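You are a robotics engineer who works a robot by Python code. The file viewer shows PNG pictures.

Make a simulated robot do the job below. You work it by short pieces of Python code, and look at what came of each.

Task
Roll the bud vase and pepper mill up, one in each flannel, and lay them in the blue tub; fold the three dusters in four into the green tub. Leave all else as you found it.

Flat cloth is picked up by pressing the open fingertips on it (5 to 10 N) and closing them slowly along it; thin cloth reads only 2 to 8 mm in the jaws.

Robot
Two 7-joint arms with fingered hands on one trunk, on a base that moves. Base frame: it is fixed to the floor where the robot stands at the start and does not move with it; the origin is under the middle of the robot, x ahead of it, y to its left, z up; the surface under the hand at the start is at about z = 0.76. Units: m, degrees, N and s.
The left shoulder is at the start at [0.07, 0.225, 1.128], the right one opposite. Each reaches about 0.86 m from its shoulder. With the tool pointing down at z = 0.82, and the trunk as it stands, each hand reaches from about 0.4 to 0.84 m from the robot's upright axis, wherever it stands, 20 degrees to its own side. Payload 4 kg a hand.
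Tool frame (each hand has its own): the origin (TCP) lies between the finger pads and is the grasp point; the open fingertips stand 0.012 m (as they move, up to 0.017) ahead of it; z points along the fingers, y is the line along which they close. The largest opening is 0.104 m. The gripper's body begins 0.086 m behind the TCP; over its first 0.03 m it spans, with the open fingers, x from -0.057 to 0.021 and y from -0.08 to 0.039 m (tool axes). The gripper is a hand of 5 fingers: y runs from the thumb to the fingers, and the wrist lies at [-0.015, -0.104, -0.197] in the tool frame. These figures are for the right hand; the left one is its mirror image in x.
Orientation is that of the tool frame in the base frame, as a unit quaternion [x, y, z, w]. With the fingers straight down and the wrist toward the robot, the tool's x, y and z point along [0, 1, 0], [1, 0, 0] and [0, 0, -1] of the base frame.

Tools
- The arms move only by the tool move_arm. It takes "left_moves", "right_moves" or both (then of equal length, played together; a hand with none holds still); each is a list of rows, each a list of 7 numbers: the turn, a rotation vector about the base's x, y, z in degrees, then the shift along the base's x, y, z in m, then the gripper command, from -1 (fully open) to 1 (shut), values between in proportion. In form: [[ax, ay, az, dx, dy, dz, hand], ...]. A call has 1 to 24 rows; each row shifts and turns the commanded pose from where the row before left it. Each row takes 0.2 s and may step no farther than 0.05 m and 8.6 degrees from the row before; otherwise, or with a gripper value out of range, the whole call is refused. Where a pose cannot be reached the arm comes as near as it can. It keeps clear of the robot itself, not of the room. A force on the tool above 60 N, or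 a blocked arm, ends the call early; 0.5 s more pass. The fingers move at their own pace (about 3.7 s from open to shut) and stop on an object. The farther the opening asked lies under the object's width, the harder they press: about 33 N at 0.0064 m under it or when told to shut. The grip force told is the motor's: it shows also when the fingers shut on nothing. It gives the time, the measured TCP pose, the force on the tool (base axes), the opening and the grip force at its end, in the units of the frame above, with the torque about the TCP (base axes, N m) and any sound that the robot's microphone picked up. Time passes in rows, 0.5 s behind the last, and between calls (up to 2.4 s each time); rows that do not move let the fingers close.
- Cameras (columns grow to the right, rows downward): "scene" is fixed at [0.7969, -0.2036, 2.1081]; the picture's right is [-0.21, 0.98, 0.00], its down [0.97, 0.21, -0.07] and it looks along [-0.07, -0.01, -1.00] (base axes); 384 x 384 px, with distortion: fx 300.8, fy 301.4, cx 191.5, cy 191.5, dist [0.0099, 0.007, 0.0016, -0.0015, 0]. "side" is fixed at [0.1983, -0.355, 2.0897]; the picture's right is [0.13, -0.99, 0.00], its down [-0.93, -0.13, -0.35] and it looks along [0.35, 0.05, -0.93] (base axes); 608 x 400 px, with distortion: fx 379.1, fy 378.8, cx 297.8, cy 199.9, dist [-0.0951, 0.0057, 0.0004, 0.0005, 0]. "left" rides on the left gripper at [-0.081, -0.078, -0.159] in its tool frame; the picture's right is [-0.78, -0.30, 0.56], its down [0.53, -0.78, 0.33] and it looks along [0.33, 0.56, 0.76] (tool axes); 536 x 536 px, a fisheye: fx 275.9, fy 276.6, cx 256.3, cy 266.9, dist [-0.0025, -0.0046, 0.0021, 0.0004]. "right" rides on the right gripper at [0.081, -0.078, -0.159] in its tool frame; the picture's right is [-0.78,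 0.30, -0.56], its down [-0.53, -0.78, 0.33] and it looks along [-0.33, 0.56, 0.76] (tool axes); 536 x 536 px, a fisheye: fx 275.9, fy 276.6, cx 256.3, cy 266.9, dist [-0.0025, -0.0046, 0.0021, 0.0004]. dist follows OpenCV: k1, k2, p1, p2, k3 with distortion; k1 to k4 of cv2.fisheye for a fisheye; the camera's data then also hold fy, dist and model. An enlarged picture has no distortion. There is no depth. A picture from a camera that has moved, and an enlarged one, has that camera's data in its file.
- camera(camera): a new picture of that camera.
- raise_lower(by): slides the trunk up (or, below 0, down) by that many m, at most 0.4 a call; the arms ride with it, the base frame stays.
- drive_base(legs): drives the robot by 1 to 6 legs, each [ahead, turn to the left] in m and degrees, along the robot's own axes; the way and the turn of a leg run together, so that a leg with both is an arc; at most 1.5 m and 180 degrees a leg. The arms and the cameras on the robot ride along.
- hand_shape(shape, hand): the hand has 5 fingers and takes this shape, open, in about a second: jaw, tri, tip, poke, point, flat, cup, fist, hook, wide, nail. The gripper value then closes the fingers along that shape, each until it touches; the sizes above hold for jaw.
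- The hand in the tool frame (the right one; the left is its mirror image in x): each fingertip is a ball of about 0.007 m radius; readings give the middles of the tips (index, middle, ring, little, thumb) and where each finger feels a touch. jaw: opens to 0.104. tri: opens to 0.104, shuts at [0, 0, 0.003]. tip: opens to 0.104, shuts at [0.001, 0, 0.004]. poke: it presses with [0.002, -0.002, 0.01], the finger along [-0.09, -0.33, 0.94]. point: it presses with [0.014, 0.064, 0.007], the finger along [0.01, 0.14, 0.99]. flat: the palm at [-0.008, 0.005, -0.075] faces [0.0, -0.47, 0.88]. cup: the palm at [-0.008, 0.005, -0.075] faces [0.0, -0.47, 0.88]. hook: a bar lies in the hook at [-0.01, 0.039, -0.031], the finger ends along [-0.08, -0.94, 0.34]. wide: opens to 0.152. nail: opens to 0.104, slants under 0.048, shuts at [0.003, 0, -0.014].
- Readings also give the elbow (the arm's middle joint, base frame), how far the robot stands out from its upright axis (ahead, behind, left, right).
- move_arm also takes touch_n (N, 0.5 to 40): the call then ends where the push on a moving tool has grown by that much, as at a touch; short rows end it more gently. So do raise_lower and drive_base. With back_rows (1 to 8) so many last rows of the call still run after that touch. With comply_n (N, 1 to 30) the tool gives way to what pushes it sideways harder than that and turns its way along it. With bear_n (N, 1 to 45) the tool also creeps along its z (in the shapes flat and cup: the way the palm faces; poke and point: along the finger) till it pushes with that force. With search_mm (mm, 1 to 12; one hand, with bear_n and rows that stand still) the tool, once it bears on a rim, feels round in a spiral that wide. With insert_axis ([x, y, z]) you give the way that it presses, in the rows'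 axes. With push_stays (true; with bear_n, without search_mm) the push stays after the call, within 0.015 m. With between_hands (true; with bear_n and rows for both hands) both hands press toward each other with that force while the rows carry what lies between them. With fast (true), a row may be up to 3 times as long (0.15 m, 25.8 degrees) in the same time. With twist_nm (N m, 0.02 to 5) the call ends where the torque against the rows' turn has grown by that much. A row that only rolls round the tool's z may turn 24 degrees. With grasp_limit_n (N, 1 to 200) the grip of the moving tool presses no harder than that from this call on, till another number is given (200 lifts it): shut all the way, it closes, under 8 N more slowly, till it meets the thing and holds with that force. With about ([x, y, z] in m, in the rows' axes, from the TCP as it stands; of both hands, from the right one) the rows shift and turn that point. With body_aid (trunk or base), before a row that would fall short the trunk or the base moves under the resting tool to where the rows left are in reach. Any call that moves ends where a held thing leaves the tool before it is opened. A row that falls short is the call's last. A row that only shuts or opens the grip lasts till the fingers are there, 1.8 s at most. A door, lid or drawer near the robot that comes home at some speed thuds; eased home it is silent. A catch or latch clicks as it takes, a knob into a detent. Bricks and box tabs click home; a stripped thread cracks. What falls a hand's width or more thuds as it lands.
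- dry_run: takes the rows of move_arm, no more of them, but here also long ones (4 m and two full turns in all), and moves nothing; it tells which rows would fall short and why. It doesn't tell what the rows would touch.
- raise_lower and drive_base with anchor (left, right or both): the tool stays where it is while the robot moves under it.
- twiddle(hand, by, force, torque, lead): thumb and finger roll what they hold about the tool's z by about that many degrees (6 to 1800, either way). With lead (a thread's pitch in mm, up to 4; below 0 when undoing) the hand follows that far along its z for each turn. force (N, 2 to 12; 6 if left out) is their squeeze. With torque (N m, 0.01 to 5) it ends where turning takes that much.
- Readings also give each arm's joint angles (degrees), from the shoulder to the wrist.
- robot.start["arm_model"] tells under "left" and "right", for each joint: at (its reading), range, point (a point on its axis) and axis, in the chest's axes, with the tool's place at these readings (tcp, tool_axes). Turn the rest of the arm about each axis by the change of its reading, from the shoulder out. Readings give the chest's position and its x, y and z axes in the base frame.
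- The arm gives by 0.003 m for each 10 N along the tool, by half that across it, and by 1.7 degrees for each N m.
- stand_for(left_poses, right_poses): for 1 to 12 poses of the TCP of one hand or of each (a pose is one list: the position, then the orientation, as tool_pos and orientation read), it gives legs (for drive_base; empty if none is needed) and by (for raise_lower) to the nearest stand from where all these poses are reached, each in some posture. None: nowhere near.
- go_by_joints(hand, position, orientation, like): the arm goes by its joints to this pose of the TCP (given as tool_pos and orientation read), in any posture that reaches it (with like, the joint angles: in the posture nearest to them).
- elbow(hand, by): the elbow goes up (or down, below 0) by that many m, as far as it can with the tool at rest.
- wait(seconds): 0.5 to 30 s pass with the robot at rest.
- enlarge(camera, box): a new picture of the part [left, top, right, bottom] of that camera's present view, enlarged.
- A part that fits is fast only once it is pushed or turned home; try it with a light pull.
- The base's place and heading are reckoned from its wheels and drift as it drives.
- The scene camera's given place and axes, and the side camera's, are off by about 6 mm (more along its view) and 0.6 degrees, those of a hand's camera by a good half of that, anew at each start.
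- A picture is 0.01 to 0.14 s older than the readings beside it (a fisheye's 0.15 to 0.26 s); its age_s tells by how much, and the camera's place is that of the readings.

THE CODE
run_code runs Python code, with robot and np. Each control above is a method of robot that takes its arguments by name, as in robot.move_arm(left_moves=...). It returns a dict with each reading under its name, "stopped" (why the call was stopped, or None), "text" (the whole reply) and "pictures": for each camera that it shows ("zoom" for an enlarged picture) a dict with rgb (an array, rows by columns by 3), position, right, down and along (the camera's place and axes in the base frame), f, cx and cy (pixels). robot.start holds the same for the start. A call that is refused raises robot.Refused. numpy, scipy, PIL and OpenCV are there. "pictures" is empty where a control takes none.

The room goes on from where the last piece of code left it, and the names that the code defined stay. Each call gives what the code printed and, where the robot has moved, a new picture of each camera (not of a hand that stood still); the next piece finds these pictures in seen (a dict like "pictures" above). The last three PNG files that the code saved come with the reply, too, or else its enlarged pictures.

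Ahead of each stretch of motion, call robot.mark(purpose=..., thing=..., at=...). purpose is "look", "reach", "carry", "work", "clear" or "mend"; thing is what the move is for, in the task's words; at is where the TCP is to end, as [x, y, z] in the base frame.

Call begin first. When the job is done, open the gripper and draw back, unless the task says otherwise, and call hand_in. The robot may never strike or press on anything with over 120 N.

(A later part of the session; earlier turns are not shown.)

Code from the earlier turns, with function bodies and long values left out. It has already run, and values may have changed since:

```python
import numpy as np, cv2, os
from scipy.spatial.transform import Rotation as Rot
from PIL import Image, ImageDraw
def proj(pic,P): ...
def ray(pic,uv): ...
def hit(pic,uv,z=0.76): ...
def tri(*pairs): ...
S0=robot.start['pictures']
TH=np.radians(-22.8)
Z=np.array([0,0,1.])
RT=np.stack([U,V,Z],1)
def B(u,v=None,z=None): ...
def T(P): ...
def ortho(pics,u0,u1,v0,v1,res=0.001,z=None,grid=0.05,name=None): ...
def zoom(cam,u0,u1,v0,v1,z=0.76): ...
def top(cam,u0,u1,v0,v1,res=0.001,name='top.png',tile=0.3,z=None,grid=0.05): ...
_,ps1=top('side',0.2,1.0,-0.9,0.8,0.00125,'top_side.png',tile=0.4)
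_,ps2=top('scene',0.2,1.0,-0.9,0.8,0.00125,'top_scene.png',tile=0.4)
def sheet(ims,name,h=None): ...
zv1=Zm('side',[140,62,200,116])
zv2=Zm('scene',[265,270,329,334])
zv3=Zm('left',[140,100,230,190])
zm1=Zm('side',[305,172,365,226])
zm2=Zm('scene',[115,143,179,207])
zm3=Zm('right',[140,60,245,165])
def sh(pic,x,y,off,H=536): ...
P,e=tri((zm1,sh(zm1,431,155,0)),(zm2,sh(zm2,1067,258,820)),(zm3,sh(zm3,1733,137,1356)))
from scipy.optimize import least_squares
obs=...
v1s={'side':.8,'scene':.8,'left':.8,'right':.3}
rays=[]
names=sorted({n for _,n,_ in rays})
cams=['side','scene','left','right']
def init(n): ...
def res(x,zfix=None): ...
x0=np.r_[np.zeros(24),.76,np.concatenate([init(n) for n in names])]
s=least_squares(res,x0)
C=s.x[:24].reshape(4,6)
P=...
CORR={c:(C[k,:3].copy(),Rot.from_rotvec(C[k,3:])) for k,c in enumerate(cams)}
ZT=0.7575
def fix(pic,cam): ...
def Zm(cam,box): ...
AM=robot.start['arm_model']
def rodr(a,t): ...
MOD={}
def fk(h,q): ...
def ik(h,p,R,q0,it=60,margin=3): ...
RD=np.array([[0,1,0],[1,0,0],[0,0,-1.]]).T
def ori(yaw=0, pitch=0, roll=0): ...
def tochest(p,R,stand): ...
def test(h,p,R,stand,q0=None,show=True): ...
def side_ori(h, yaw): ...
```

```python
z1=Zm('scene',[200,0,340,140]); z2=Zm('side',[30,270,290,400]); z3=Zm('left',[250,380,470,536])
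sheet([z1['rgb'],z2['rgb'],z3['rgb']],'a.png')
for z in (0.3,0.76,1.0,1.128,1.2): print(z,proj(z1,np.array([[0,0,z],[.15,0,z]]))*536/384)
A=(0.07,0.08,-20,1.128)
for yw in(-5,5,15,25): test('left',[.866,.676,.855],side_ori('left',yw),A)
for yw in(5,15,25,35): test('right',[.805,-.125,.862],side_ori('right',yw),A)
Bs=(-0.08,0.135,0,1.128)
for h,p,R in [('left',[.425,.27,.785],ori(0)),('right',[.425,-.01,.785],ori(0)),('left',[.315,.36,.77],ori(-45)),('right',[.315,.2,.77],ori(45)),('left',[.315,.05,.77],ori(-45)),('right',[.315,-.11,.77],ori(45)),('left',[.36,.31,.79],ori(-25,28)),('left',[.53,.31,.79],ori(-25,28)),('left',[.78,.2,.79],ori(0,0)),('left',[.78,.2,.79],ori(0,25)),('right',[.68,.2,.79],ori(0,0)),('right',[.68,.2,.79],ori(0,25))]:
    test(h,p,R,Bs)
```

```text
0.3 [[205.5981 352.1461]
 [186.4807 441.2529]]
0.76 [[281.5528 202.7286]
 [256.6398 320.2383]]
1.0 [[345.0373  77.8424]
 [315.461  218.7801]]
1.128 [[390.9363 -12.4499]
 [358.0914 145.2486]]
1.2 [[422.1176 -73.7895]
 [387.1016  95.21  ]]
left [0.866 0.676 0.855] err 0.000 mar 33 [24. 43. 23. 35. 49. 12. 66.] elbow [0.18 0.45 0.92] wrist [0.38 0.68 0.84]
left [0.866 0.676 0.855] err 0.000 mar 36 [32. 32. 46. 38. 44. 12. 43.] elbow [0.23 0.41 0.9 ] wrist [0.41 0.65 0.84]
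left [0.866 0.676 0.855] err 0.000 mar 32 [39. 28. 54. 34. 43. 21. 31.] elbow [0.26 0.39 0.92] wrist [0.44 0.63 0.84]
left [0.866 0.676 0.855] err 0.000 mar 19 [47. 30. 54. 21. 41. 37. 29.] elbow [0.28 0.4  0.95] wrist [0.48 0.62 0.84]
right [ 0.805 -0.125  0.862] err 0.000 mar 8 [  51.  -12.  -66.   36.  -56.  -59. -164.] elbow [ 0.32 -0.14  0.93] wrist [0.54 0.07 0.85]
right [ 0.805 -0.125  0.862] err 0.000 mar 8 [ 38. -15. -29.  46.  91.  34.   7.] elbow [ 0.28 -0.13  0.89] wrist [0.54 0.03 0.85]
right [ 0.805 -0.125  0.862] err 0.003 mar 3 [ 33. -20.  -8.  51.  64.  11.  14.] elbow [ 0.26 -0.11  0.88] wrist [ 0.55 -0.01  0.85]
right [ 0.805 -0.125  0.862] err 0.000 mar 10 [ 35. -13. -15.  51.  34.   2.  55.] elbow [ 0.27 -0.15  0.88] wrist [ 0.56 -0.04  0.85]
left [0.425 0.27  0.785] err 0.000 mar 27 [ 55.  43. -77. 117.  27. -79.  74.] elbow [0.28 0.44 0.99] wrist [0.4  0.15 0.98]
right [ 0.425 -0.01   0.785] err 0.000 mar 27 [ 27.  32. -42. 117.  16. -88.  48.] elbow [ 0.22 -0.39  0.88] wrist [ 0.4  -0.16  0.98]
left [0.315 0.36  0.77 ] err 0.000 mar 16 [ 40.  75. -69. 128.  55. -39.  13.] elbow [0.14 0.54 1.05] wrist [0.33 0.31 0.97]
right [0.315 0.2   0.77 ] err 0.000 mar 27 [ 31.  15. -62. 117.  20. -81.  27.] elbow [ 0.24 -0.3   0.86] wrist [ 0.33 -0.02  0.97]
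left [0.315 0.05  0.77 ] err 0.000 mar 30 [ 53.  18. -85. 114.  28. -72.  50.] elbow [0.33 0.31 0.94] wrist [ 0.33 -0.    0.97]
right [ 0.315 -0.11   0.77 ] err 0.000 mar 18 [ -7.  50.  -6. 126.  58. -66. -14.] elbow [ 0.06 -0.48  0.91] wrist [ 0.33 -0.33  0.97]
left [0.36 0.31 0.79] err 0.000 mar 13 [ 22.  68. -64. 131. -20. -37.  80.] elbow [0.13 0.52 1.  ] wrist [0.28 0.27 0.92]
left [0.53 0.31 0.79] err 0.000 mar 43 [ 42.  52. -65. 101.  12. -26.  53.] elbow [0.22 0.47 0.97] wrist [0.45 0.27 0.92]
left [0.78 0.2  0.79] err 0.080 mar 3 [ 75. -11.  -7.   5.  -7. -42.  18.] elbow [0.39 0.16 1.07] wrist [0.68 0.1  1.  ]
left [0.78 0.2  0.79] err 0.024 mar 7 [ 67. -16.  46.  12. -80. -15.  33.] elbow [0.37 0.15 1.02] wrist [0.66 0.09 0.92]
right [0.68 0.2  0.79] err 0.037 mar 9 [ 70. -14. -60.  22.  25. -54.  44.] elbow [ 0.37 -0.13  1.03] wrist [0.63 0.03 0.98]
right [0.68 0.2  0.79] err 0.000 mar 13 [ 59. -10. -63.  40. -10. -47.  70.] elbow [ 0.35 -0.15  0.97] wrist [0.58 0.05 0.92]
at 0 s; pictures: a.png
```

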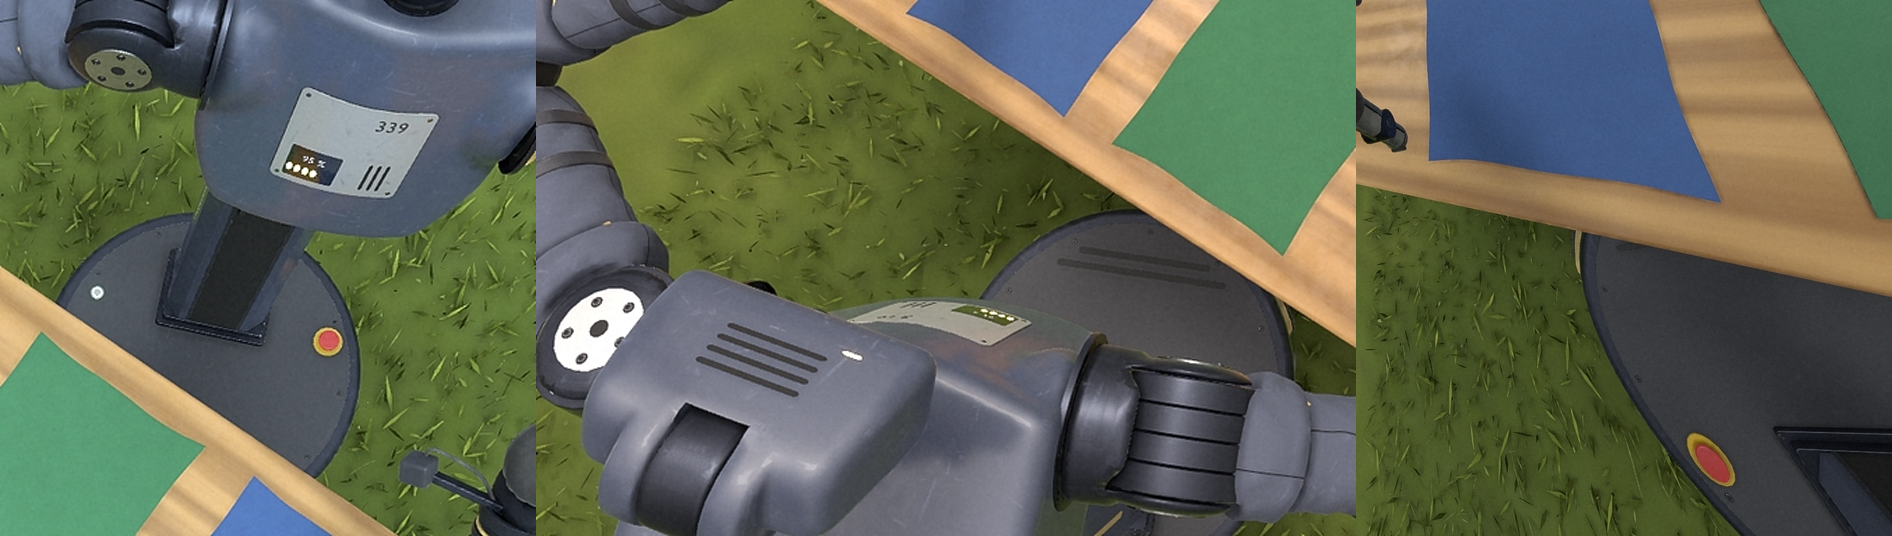

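```python
from scipy.interpolate import PchipInterpolator
from scipy.spatial.transform import Slerp
ST=dict(robot.start)      # latest readings
ODO=np.zeros(3)           # true table pose = Rz(ODO[2]) * reported + ODO[:2]  (table frame)
GRIP={'left':-1.,'right':-1.}
def Rz(a): return Rot.from_euler('z',a,degrees=True).as_matrix()
def w2b(p): return B(Rz(-ODO[2])@(np.array(p,float)-[ODO[0],ODO[1],0]))
def b2w(P): return Rz(ODO[2])@T(P)+[ODO[0],ODO[1],0]
def Rw2b(R): return RT@Rz(-ODO[2])@R
def Rb2w(R): return Rz(ODO[2])@RT.T@R
def pose(h): return b2w(ST[h+'_tool_pos']),Rb2w(Rot.from_quat(ST[h+'_orientation']).as_matrix())
def stand():
    x,y,hd=ST['robot x, y, heading']; p=b2w([x,y,0]); return (p[0],p[1],hd-np.degrees(TH)+ODO[2],ST['chest position'][2])
def G(gap): return float(np.clip(1-2*gap/0.104,-1,1))
def ypr(R):
    e=Rot.from_matrix(R@RD.T).as_euler('ZYX',degrees=True); return np.round([e[0],-e[1],e[2]],1)
def report(r=None,hands=('left','right')):
    if r is not None and r.get('stopped'): print('STOPPED:',r['stopped'])
    for h in hands:
        p,R=pose(h)
        print(h,'p',p,'ypr',ypr(R),'F',np.round(T(ST[h+'_force']),1),'gap %.4f gf %.1f'%(ST[h+'_finger_gap'],ST[h+'_gripper_force']),'q',np.round(ST[h+'_joint angles']),'elb',np.round(b2w(ST[h+'_elbow']),2))
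    if r is not None:
        known=('time_s','left_','right_','trunk travel','robot x','stands out','chest ')
        for l in r['text'].split('\n'):
            if (not l.startswith(known)) or 'touch' in l: print('  >',l)
def upd(r):
    for k,v in r.items():
        if k not in('pictures',): ST[k]=v
    return r
def plan(wp,v=0.04,w=7.,ease=True,start=None,n=None):
    hs=list(wp); K=len(wp[hs[0]]); Ps={};Rs={};Gs={}
    for h in hs:
        p,R=(start or {}).get(h) or pose(h); g=GRIP[h]; Ps[h]=[p];Rs[h]=[R];Gs[h]=[g]
        for x in wp[h]:
            x=list(x)+[None]*(3-len(x))
            p=p if x[0] is None else np.array(x[0],float); R=R if x[1] is None else x[1]; g=g if x[2] is None else x[2]
            Ps[h].append(p);Rs[h].append(R);Gs[h].append(g)
    d=[max([max(np.linalg.norm(Ps[h][i+1]-Ps[h][i])/v,np.degrees(Rot.from_matrix(Rs[h][i+1]@Rs[h][i].T).magnitude())/w) for h in hs]+[.3]) for i in range(K)]
    t=np.r_[0,np.cumsum(d)]; N=n or max(1,int(np.ceil(t[-1]+(1.5 if ease and t[-1]>2 else 0))))
    while True:
        sp=np.ones(N)
        if ease and N>=5: sp[0]=sp[-1]=.4; sp[1]=sp[-2]=.8
        s=np.r_[0,np.cumsum(sp)]; s=np.minimum(s/s[-1]*t[-1],t[-1]); rows={}; ok=True
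        for h in hs:
            P=PchipInterpolator(t,np.array(Ps[h]))(s) if K>1 else Ps[h][0]+np.outer(s/t[-1],Ps[h][1]-Ps[h][0])
            Rr=Slerp(t,Rot.from_matrix(np.array(Rs[h])))(s); M=RT@Rz(-ODO[2])
            dP=np.diff(P,axis=0)@M.T; dR=np.degrees((Rr[1:]*Rr[:-1].inv()).as_rotvec())@M.T
            g=[Gs[h][min(K,max(1,int(np.searchsorted(t,x-1e-9))))] for x in s[1:]]
            rows[h]=np.c_[dR,dP,g]
            if np.linalg.norm(dP,axis=1).max()>.0495 or np.linalg.norm(dR,axis=1).max()>8.5: ok=False
        if ok: return rows
        N+=1
def dry(left=None,right=None,**k):
    rows=plan({h:x for h,x in(('left',left),('right',right)) if x},**k); N=len(next(iter(rows.values())))
    if N>24:
        m=int(np.ceil(N/24)); new={}
        for h,r in rows.items():
            o=[]
            for i in range(0,N,m):
                c=r[i:i+m]; Rr=Rot.identity()
                for x in c: Rr=Rot.from_rotvec(np.radians(x[:3]))*Rr
                o.append(np.r_[np.degrees(Rr.as_rotvec()),c[:,3:6].sum(0),c[-1,6]])
            new[h]=np.array(o)
        rows=new
    r=robot.dry_run(**{h+'_moves':x.tolist() for h,x in rows.items()}); print(N,'rows:',r['text']); return r
def run(rows,quiet=False,**kw):
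    N=len(next(iter(rows.values()))); nc=int(np.ceil(N/24)); m=int(np.ceil(N/nc))
    for i in range(0,N,m):
        r=upd(robot.move_arm(**{h+'_moves':np.asarray(x)[i:i+m].tolist() for h,x in rows.items()},**kw))
        for h,x in rows.items(): GRIP[h]=float(np.asarray(x)[i:i+m][-1,6])
        if r['stopped']: break
    if not quiet or r['stopped']: report(r,list(rows))
    return r
def mv(left=None,right=None,v=0.04,w=7.,ease=True,n=None,quiet=False,**kw):
    return run(plan({h:x for h,x in(('left',left),('right',right)) if x},v,w,ease,n=n),quiet,**kw)
def grip(left=None,right=None,n=1,**kw):
    return run({h:np.array([[0,0,0,0,0,0,g]]*n,float) for h,g in(('left',left),('right',right)) if g is not None},**kw)
def mark(purpose,thing,at): robot.mark(purpose=purpose,thing=thing,at=[round(float(x),3) for x in w2b(at)])
def c2w(p,st=None):
    st=st or stand(); return Rz(st[2])@np.array(p,float)+[st[0],st[1],0]
A=(0.06,0.14,-8,1.128)
for yw in(-5,5,15): test('left',[.866,.676,.855],side_ori('left',yw),A)
for yw in(15,25,35): test('right',[.805,-.125,.862],side_ori('right',yw),A)
print(stand()); hd=stand()[2]
L0=[(c2w([.56,.45,.97]),side_ori('left',hd+13))]; R0=[(c2w([.58,-.28,.97]),side_ori('right',hd+33))]
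r=dry(L0,R0); print(r.keys())
```

```text
left [0.866 0.676 0.855] err 0.000 mar 32 [40. 24. 22. 34. 41. 12. 52.] elbow [0.28 0.37 0.91] wrist [0.53 0.53 0.84]
left [0.866 0.676 0.855] err 0.000 mar 30 [45. 17. 37. 32. 39. 19. 37.] elbow [0.3  0.33 0.92] wrist [0.55 0.5  0.84]
left [0.866 0.676 0.855] err 0.000 mar 18 [53. 16. 42. 20. 37. 34. 33.] elbow [0.33 0.33 0.95] wrist [0.58 0.47 0.84]
right [ 0.805 -0.125  0.862] err 0.000 mar 17 [  59.   22.  -89.   64.  -34.  -62. -155.] elbow [ 0.34 -0.33  0.97] wrist [ 0.55 -0.14  0.85]
right [ 0.805 -0.125  0.862] err 0.000 mar 10 [ 29. -13.  12.  65.  15.  -2.  58.] elbow [ 0.24 -0.16  0.85] wrist [ 0.55 -0.18  0.85]
right [ 0.805 -0.125  0.862] err 0.000 mar 25 [29.  2. -4. 64. 46. -4. 48.] elbow [ 0.25 -0.23  0.85] wrist [ 0.56 -0.22  0.85]
(np.float64(0.0018665837569419772), np.float64(-0.001601831788397388), np.float64(22.7), 1.1284)
20 rows: every row is in reach
left fingertips at the last pose, as now bent (base frame): [[0.552, 0.504, 0.976], [0.553, 0.505, 0.959], [0.548, 0.505, 0.942], [0.531, 0.498, 0.927], [0.577, 0.39, 0.97]]
right fingertips at the last pose, as now bent (base frame): [[0.615, -0.33, 0.977], [0.617, -0.33, 0.96], [0.613, -0.332, 0.943], [0.596, -0.341, 0.928], [0.551, -0.232, 0.971]]
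dict_keys(['stopped', 'text', 'every row is in reach', 'left fingertips at the last pose, as now bent (base frame)', 'right fingertips at the last pose, as now bent (base frame)', 'pictures'])
at 0 s; pictures: scene, side
```

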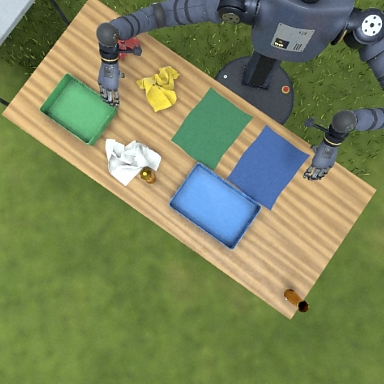

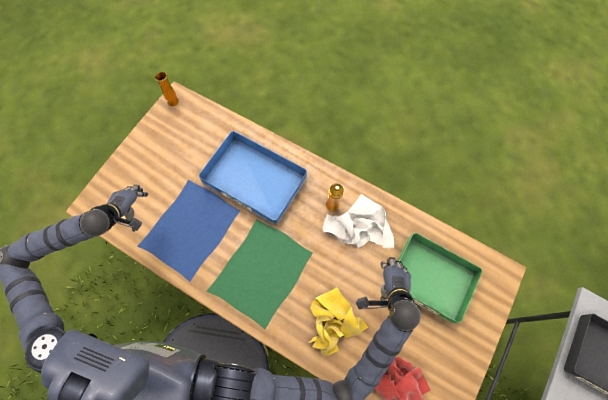

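```python
LM={n:T(P) for n,P in zip(names,s.x[25:].reshape(-1,3))}
REFS=[fix(p,'side') for p in ps1],[fix(p,'scene') for p in ps2]
mark('reach','bud vase and pepper mill',L0[0][0])
r=mv(L0,R0)
print(r['text'])
```

```text
left p [0.3451 0.6295 0.9705] ypr [126.    0.1 -89.9] F [-3.4 -1.7 -2. ] gap 0.1036 gf 0.1 q [ 14.  51. -28. 116. -38. -88. 172.] elb [-0.06  0.49  0.93]
right p [ 0.6451 -0.035   0.9704] ypr [-34.4   0.1  90.1] F [-2.3  1.  -1.1] gap 0.1036 gf 0.1 q [  3.  -3.  17. 122.  22. -36.  68.] elb [ 0.18 -0.16  0.8 ]
  > left joints allow a turn about the tool's z of: [300.0, -150.0]
  > right joints allow a turn about the tool's z of: [20.0, -320.0]
time_s: 4.7
left_tool_pos: [0.5621, 0.4466, 0.9705]
left_orientation: [-0.081, 0.703, 0.082, 0.702]
left_force: [-3.8, -0.2, -2.0]
left_ft_torque: [0.6, 0.18, -0.21]
left_finger_gap: 0.1036
left_gripper_force: 0.1
left_shape: jaw
left_fingertips: [[-0.0061, 0.0575, 0.0024], [0.0111, 0.059, 0.004], [0.0285, 0.0599, -0.0003], [0.0427, 0.057, -0.0184], [0.0, -0.0595, 0.0022]]
left_joint angles: [14.4, 51.3, -28.5, 115.7, -37.6, -88.0, 172.3]
left_elbow: [0.14, 0.477, 0.926]
right_tool_pos: [0.5811, -0.2822, 0.9704]
right_orientation: [0.678, 0.2, 0.679, -0.199]
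right_force: [-1.7, 1.8, -1.1]
right_ft_torque: [-0.11, -0.4, -0.09]
right_finger_gap: 0.1036
right_gripper_force: 0.1
right_shape: jaw
right_fingertips: [[0.0058, 0.0581, 0.0034], [-0.0113, 0.0593, 0.0046], [-0.0281, 0.0588, 0.0006], [-0.0426, 0.0569, -0.0181], [0.0, -0.0587, 0.0017]]
right_joint angles: [2.7, -3.2, 17.1, 122.1, 21.8, -36.5, 68.2]
right_elbow: [0.104, -0.212, 0.8]
left joints allow a turn about the tool's z of: [300.0, -150.0]
right joints allow a turn about the tool's z of: [20.0, -320.0]
trunk travel left (down, up): [-0.623, 0.317]
robot x, y, heading: [0.0011, -0.0022, -0.1]
stands out: [0.63, 0.27, 0.56, 0.37]
chest position: [0.0001, -0.0, 1.1286]
chest axes: [[1.0, 0.0001, -0.0001], [-0.0001, 1.0, 0.0], [0.0001, 0.0, 1.0]]
at 5 s; pictures: scene, right, left, side
```

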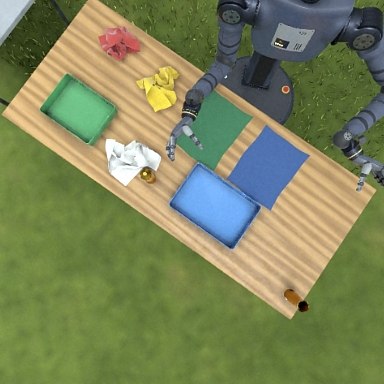

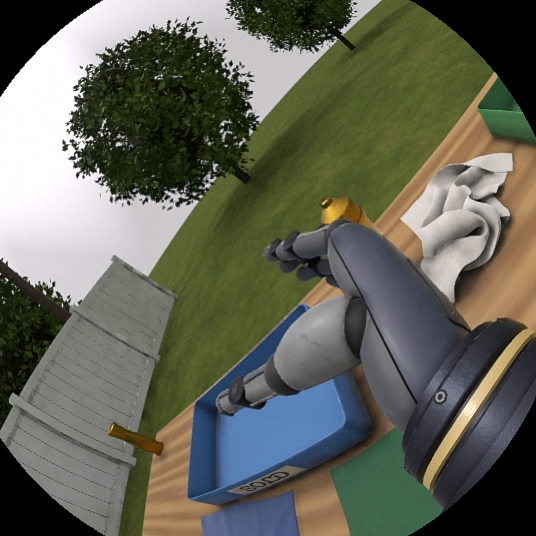

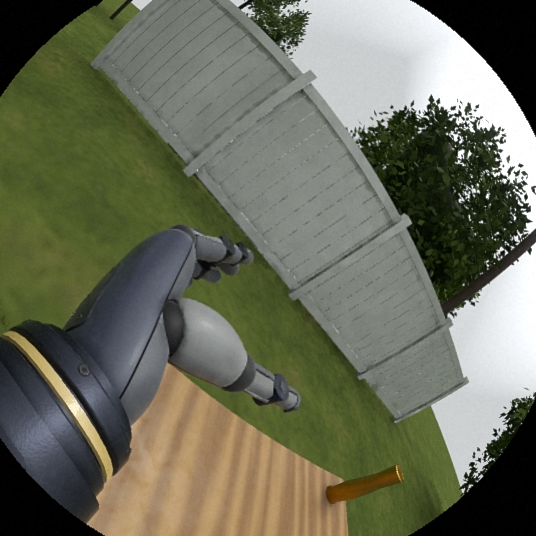

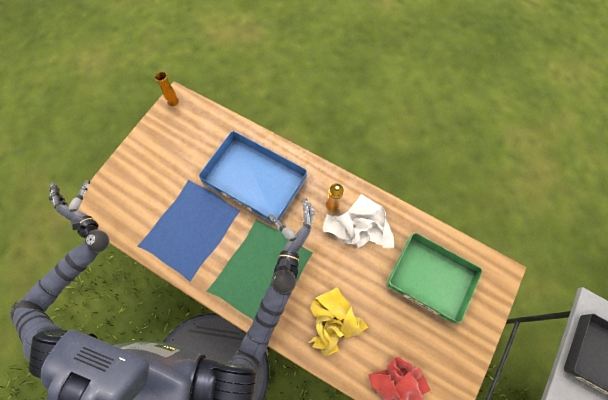

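```python
mark('reach','bud vase and pepper mill',[.65,-.1,.97])
r=upd(robot.elbow(hand='right',by=0.10)); report(r,['right'])
if ST['right_elbow'][2]>0.86:
    r=upd(robot.drive_base(legs=[[0,44],[0.153,0],[0,-75]])); report(r); print(stand())
```

```text
right p [ 0.6454 -0.0356  0.9703] ypr [-34.5   0.2  90. ] F [-2.4  1.  -1.6] gap 0.1036 gf 0.1 q [  3.  48. -17. 122. -28. -41. 161.] elb [ 0.27 -0.39  0.9 ]
left p [0.6871 0.493  0.9705] ypr [ 94.3   0.1 -90.1] F [-4.1  0.4 -1.3] gap 0.1036 gf 0.2 q [ 14.  51. -28. 116. -38. -88. 172.] elb [0.27 0.59 0.92]
right p [ 0.593  -0.2308  0.9702] ypr [-66.1   0.1  90. ] F [-1.1  2.1  0. ] gap 0.1036 gf 0.0 q [  2.  47. -17. 122. -28. -41. 161.] elb [ 0.09 -0.33  0.9 ]
(np.float64(0.06177390915761689), np.float64(0.14051798513850994), np.float64(-8.7), 1.1288)
at 14 s; pictures: scene, right, left, side
```

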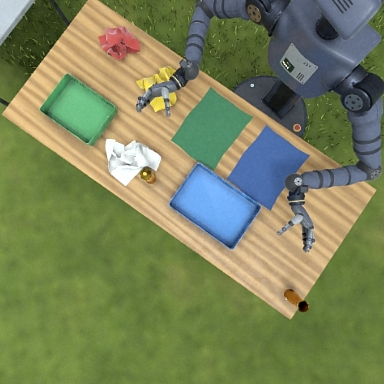

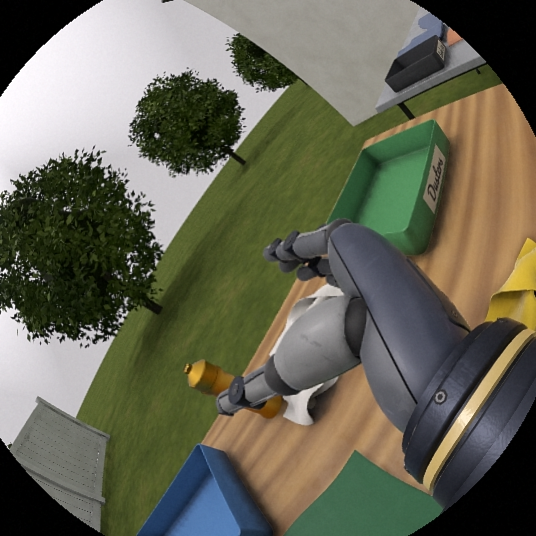

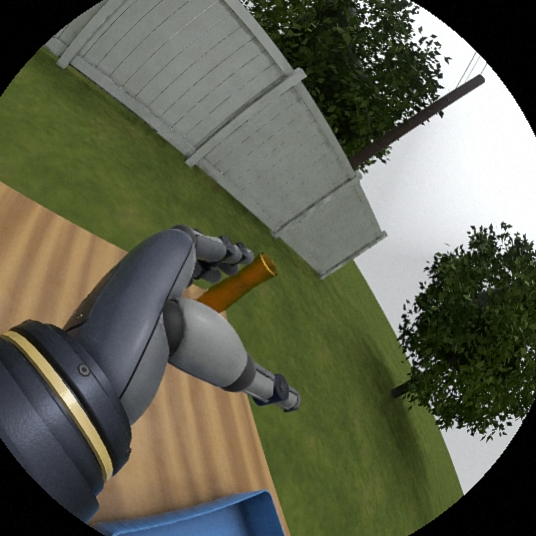

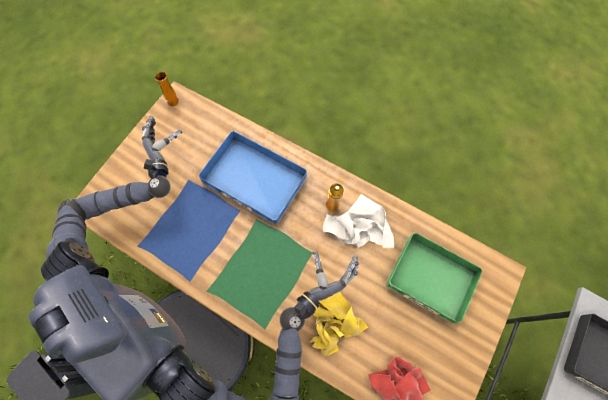

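```python
def fix(pic,cam):
    p=dict(pic)
    if cam in('side','scene'):
        dp,R=CORR[cam]; p['position']=pic['position']+dp
        for k in('right','down','along'): p[k]=R.apply(pic[k])
    else:
        p['position']=B(b2w(pic['position']))
        for k in('right','down','along'): p[k]=Rz(ODO[2])@pic[k]
    return p
def cam(c): return fix(robot.camera(camera=c)['pictures'][c],c)
def tips(h):
    p,R=pose(h); return p+np.array(ST[h+'_fingertips'])@R.T
def over(pic,pts,col=(255,0,0),r=4,im=None):
    im=np.ascontiguousarray(pic['rgb']).copy() if im is None else im
    for q in np.atleast_2d(proj(pic,B(np.array(pts)))):
        if np.all(np.abs(q)<5000):
            cv2.circle(im,(int(round(q[0]*8)),int(round(q[1]*8))),r*8,col,1,cv2.LINE_AA,3)
    return im
def Zat(c,p,half,pic=None):
    pic=pic or (fix(S0[c],c) if c in('side','scene') else cam(c))
    q=proj(pic,B(p)); d=np.linalg.norm(B(p)-pic['position']); s=half/d*pic['f']; h,w=pic['rgb'].shape[:2]
    sx=s; sy=s*h/w if c=='side' else s
    if c=='side': sx=s*w/h; sy=s
    return Zm(c,[max(0,q[0]-sx),max(0,q[1]-sy),min(w,q[0]+sx),min(h,q[1]+sy)])
def tipview(name='a.png',hands=('left','right'),half=0.11):
    rows=[]
    for h in hands:
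        ims=[]
        for c in('side','scene'):
            z=Zat(c,pose(h)[0],half); im=over(z,tips(h),r=7); ims.append(cv2.resize(im,(int(im.shape[1]*400/im.shape[0]),400)))
        rows.append(np.hstack(ims))
    Image.fromarray(np.vstack(rows)).save(name)
tipview()
pl,pr=cam('left'),cam('right')
sheet([over(pl,list(LM.values())),over(pr,list(LM.values()))],'b.png',800)
```

```text
at 14 s; pictures: a.png, b.png
```

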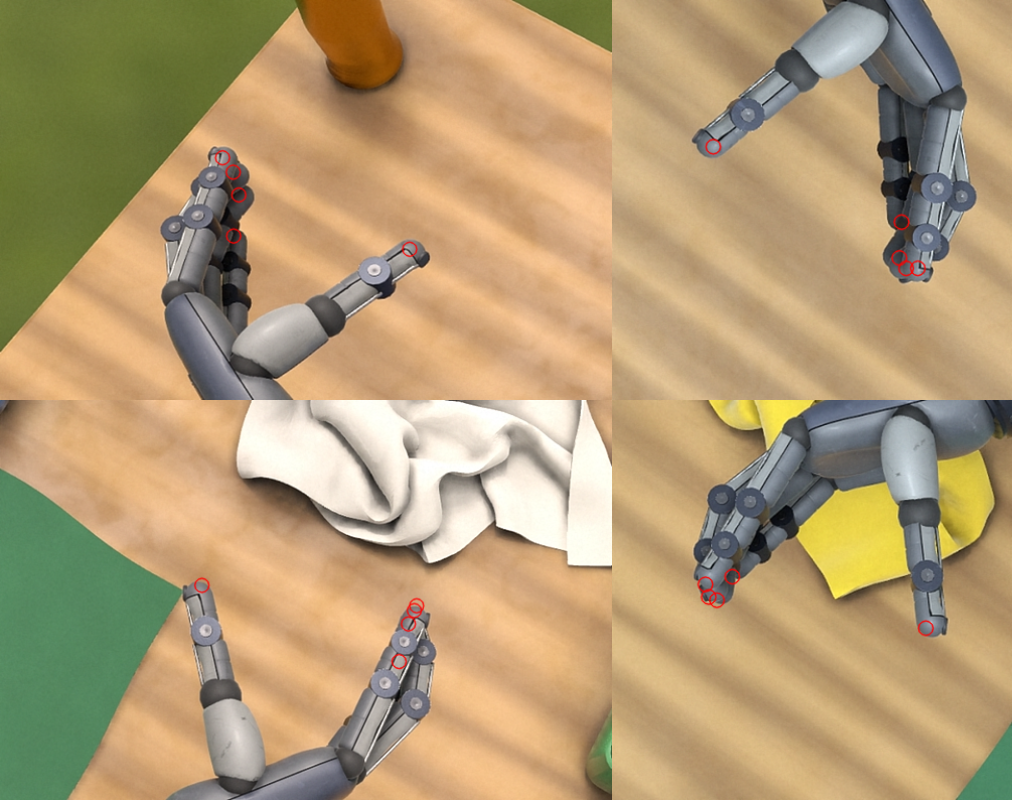

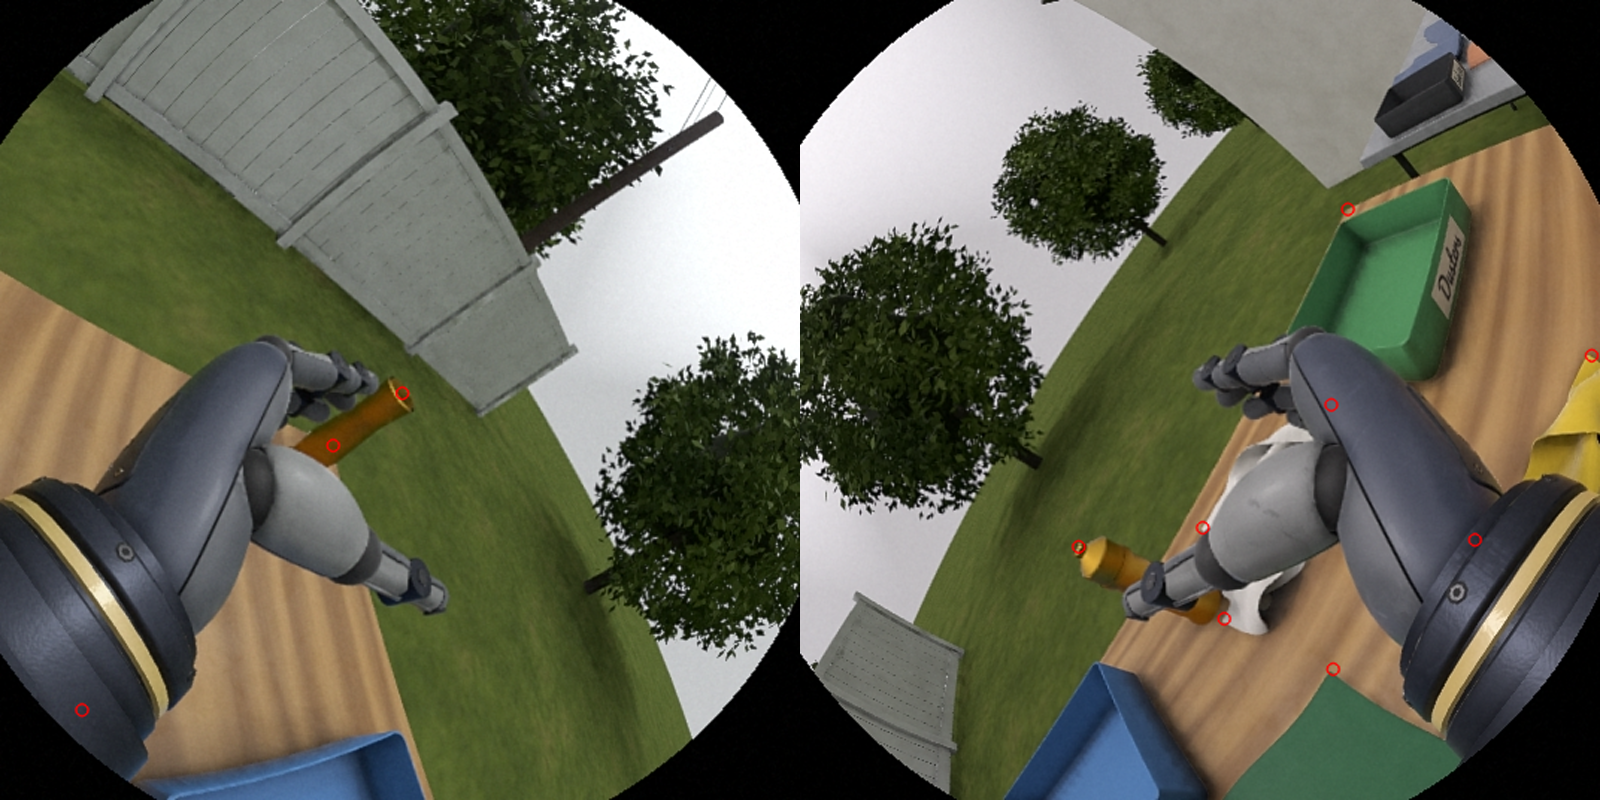

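```python
def side_t(h,yaw,tilt): return Rz(yaw)@Rot.from_euler('y',tilt,degrees=True).as_matrix()@side_ori(h,0)
RvG=side_t('left',0,8); RmG=side_t('right',25,8)
pv=np.array([.866,.678,ZT+.093]); pm=np.array([.804,-.123,ZT+.103])
preL=pv-RvG[:,2]*.085; preR=pm-RmG[:,2]*.085
L=[(preL-RvG[:,2]*.03+[0,-.02,.025],RvG),(preL,RvG)]; R_=[(preR-RmG[:,2]*.03+[0,0,.025],RmG),(preR,RmG)]
r=dry(L+[(pv+RvG[:,2]*.005,)],R_+[(pm+RmG[:,2]*.005,)])
if 'every row is in reach' in r['text']:
    mark('reach','bud vase and pepper mill',pv)
    r=mv(L,R_,v=.035)
    pl,pr=cam('left'),cam('right')
    ax=lambda p:[[p[0],p[1],ZT+z] for z in(0,.04,.08,.12,.165)]
    sheet([over(pl,ax(pv),r=3),over(pr,ax(pm),r=3)],'b.png',800)
```

```text
10 rows: every row is in reach
left fingertips at the last pose, as now bent (base frame): [[1.092, 0.339, 0.855], [1.091, 0.341, 0.838], [1.085, 0.344, 0.822], [1.065, 0.35, 0.81], [1.045, 0.232, 0.849]]
right fingertips at the last pose, as now bent (base frame): [[0.704, -0.483, 0.865], [0.703, -0.484, 0.848], [0.697, -0.484, 0.832], [0.676, -0.483, 0.82], [0.698, -0.366, 0.859]]
left p [0.7813 0.6785 0.8623] ypr [ 89.9  -0.1 -81.9] F [-4.8  0.7 -3.5] gap 0.1036 gf 0.1 q [ 14.  33.  11.  74. -40. -30. 153.] elb [0.28 0.52 0.87]
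right p [ 0.7284 -0.1582  0.8726] ypr [-65.1   0.3  82. ] F [-1.3  1.4 -0.3] gap 0.1036 gf 0.0 q [ 22.  23. -29.  91. -33. -34. 148.] elb [ 0.21 -0.23  0.85]
  > left joints allow a turn about the tool's z of: [10.0, -170.0]
  > right joints allow a turn about the tool's z of: [210.0, -20.0]
at 16 s; pictures: scene, right, left, side, b.png
```

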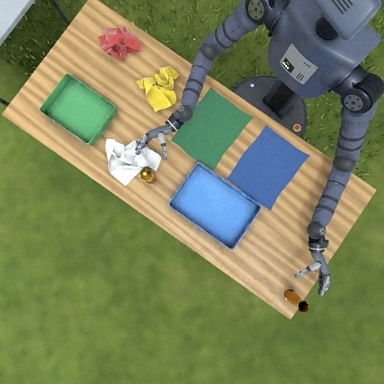

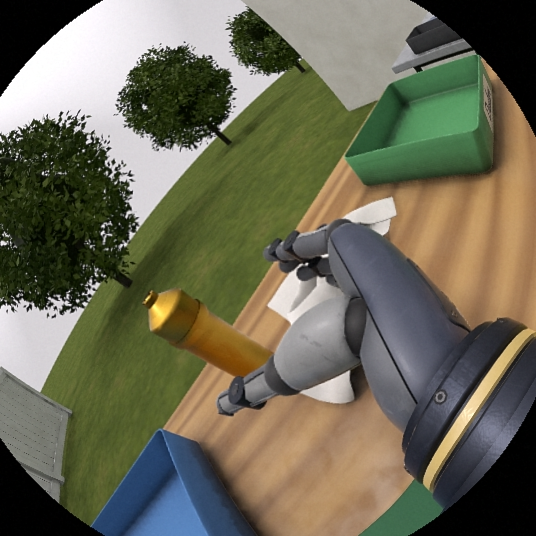

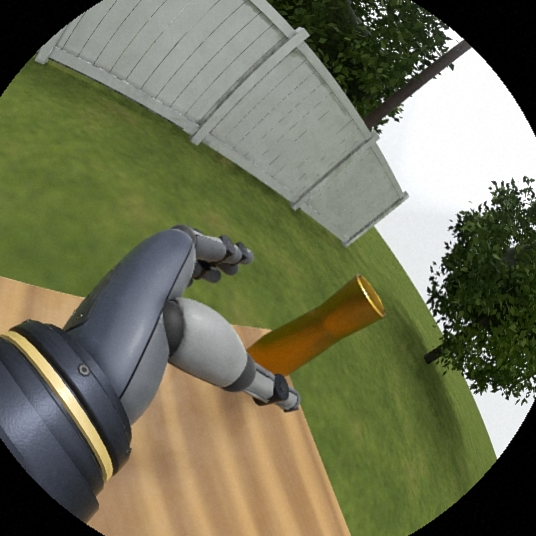

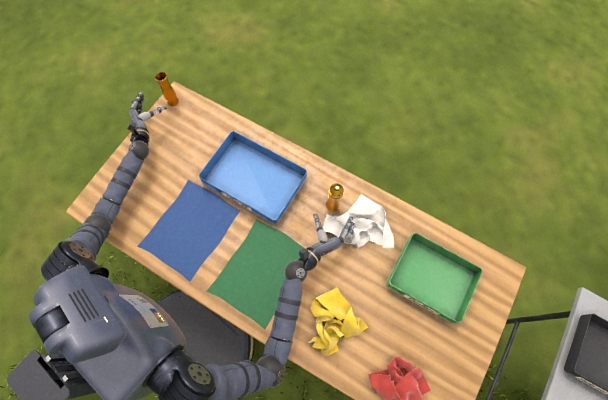

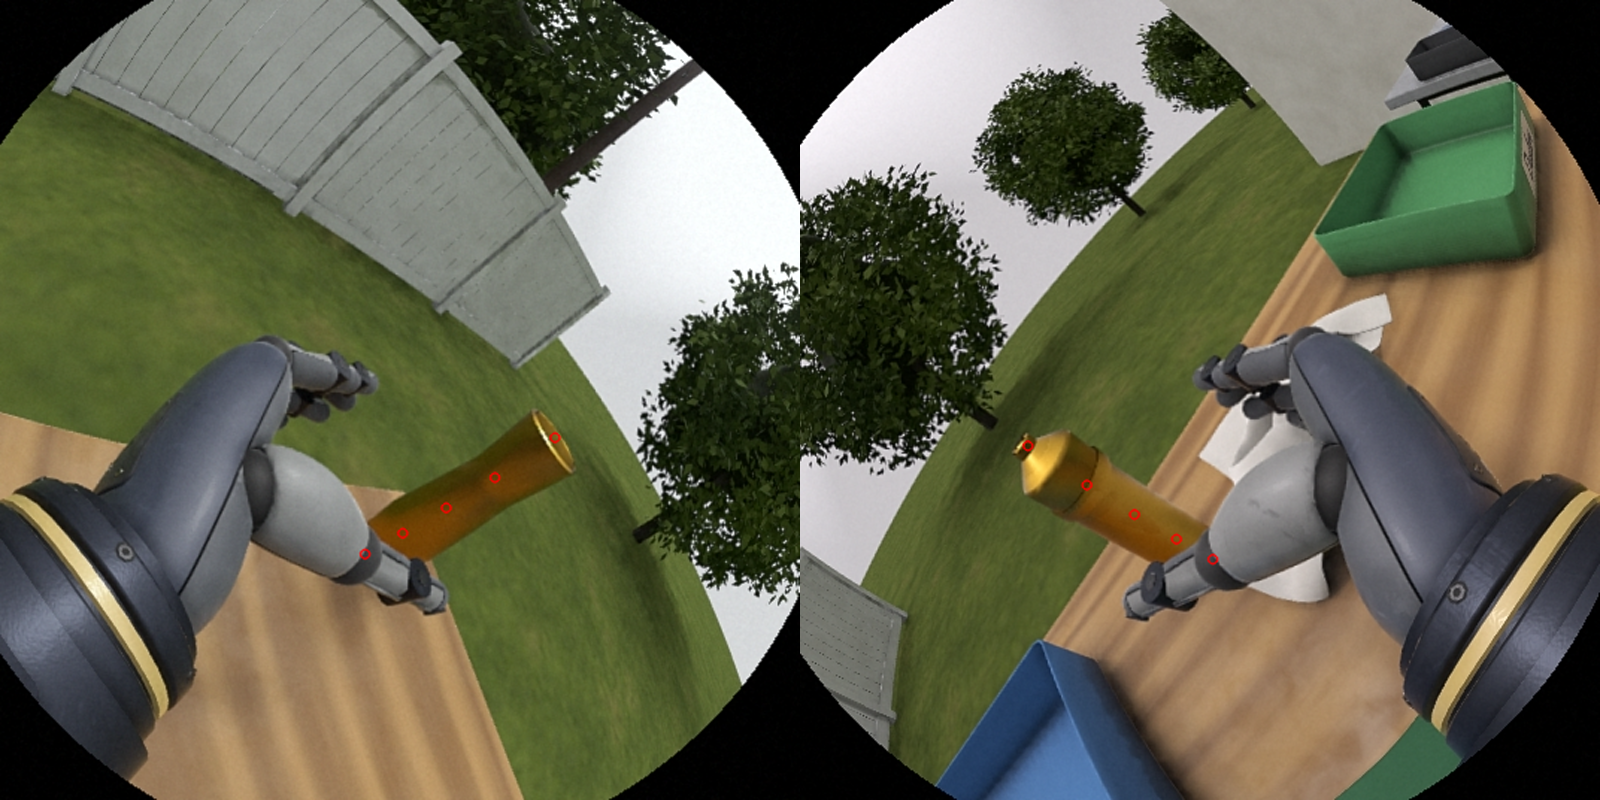

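```python
pv=np.array([.866,.677,ZT+.093]); pm=np.array([.806,-.123,ZT+.100])
mark('reach','bud vase and pepper mill',pv)
r=mv([(pv+RvG[:,2]*.005,RvG,G(.085))],[(pm+RmG[:,2]*.005,RmG,G(.085))],v=.02,quiet=True)
r=grip(1,1,n=3,grasp_limit_n=18)
tipview(half=.09)
```

```text
left p [0.8711 0.6772 0.8504] ypr [ 89.9  -0.  -81.8] F [-3.6  1.3 -0.9] gap 0.0323 gf 17.6 q [ 39.  23.  22.  41. -79. -15. 168.] elb [0.39 0.45 0.91]
right p [ 0.81   -0.1205  0.8564] ypr [-65.1   0.   81.8] F [-0.5  1.9  0.1] gap 0.0367 gf 17.7 q [ 33.  10. -28.  68. -44. -27. 152.] elb [ 0.28 -0.17  0.86]
  > left_touch: [[-0.0052, 0.0186, -0.0006], [0.012, 0.0194, 0.0025], [0.0282, 0.022, -0.0008], -, [-0.0005, -0.0201, 0.0001]]
  > right_touch: [[0.0052, 0.0205, 0.0031], [-0.012, 0.021, 0.0033], [-0.027, 0.02, 0.0007], -, [0.0006, -0.0222, 0.0024]]
  > left joints allow a turn about the tool's z of: [0.0, 0.0]
  > right joints allow a turn about the tool's z of: [150.0, -10.0]
at 21 s; pictures: scene, right, left, side, a.png
```

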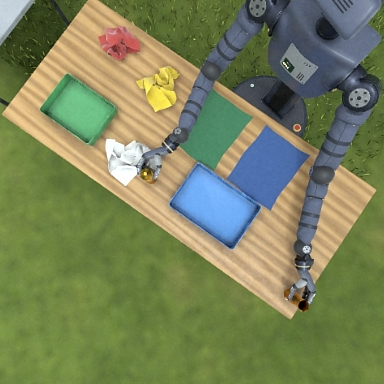

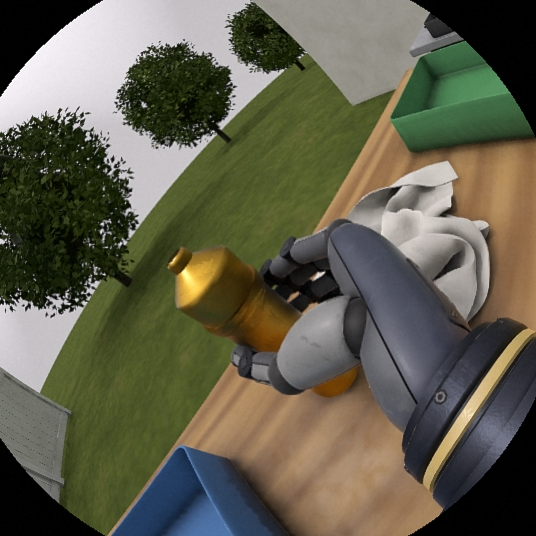

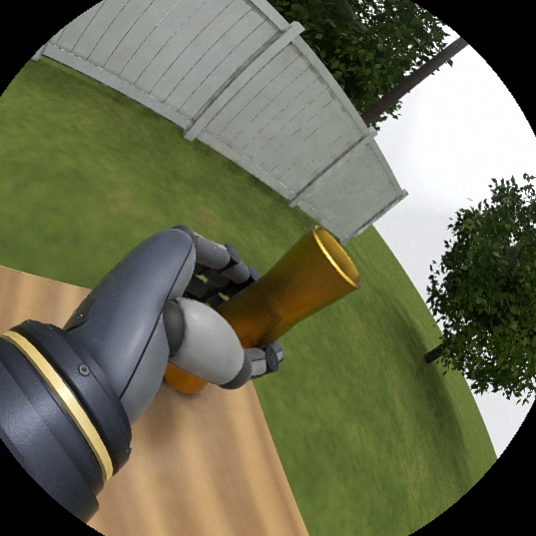

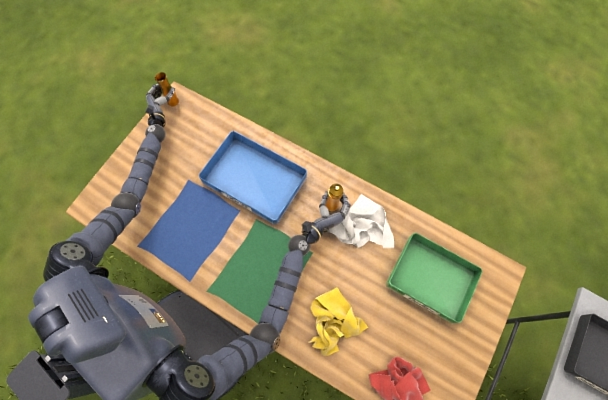

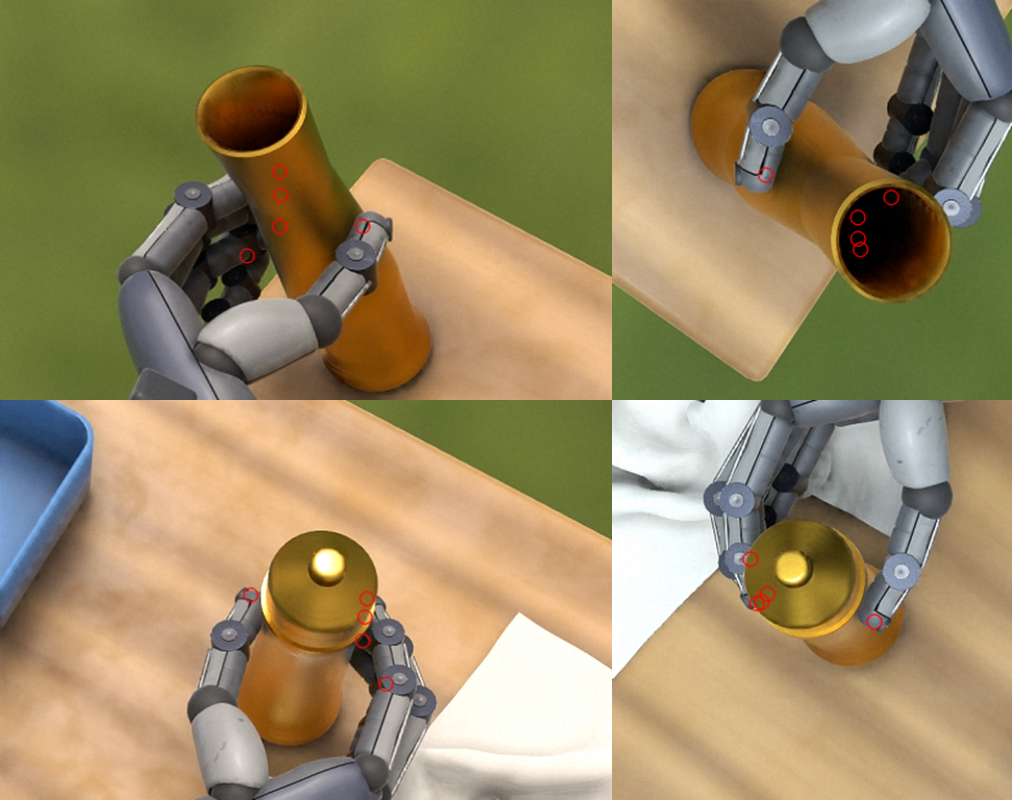

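```python
HOLD={}
for h,c in(('left',[.866,.677,ZT+.0825]),('right',[.806,-.123,ZT+.085])):
    p,R=pose(h); HOLD[h]=(R.T@(np.array(c)-p),R.T@Z); print(HOLD[h])
pL,pR=pose('left')[0],pose('right')[0]
mark('carry','bud vase and pepper mill',[.42,.27,.79])
r=mv([(pL+[-.005,0,.04],),(pL+[-.06,-.04,.11],)],[(pR+[-.003,0,.04],),(pR+[-.06,-.04,.115],)],v=.03)
if not r['stopped']:
    r=upd(robot.drive_base(legs=[[-0.135,8.7]])); report(r); print(stand())
    tipview(half=.12)
```

```text
(array([ 0.011 , -0.0002, -0.0035]), array([-0.9898, -0.0001, -0.1424]))
(array([-0.0144,  0.0006, -0.0026]), array([ 0.9898,  0.0002, -0.1424]))
left p [0.812  0.6369 0.9584] ypr [ 90.1   0.1 -82.3] F [-5.  -0.  -2.5] gap 0.0099 gf 17.9 q [ 25.  24.  17.  82. -29. -39. 125.] elb [0.33 0.47 0.87]
right p [ 0.7498 -0.1619  0.9712] ypr [-65.1  -0.2  81.8] F [-0.4  2.7 -2.9] gap 0.0363 gf 17.7 q [ 33.  26. -30.  97. -16. -45. 135.] elb [ 0.25 -0.26  0.88]
  > left_touch: [[-0.0095, 0.021, -0.0489], -, -, [0.0455, 0.0222, -0.0486], [-0.0015, -0.0184, -0.0417]]
  > right_touch: [[0.0052, 0.0195, 0.0036], [-0.0116, 0.0206, 0.0028], [-0.0287, 0.021, 0.0007], -, [-0.0005, -0.022, 0.002]]
  > left joints allow a turn about the tool's z of: [30.0, -200.0]
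  > right joints allow a turn about the tool's z of: [210.0, -40.0]
left p [0.5995 0.7521 0.9578] ypr [ 98.5   0.1 -82.3] F [-5.9  2.4 -3.8] gap 0.0097 gf 17.9 q [ 25.  24.  17.  82. -29. -39. 125.] elb [0.14 0.52 0.87]
right p [ 0.6548 -0.0468  0.9705] ypr [-56.7  -0.2  81.7] F [-2.   2.5 -3.8] gap 0.0363 gf 17.8 q [ 33.  26. -30.  97. -16. -45. 135.] elb [ 0.17 -0.21  0.88]
  > left_touch: [[-0.0095, 0.0209, -0.0492], -, -, [0.0466, 0.0224, -0.0487], [-0.0014, -0.0181, -0.0412]]
  > right_touch: [[0.0051, 0.0205, 0.0028], [-0.0107, 0.0215, 0.0029], [-0.028, 0.0208, 0.0005], -, [0.0005, -0.0224, 0.0023]]
(np.float64(-0.06737624469326303), np.float64(0.14892737038917173), np.float64(-0.5999999999999979), 1.1284)
at 25 s; pictures: scene, right, left, side, a.png
```

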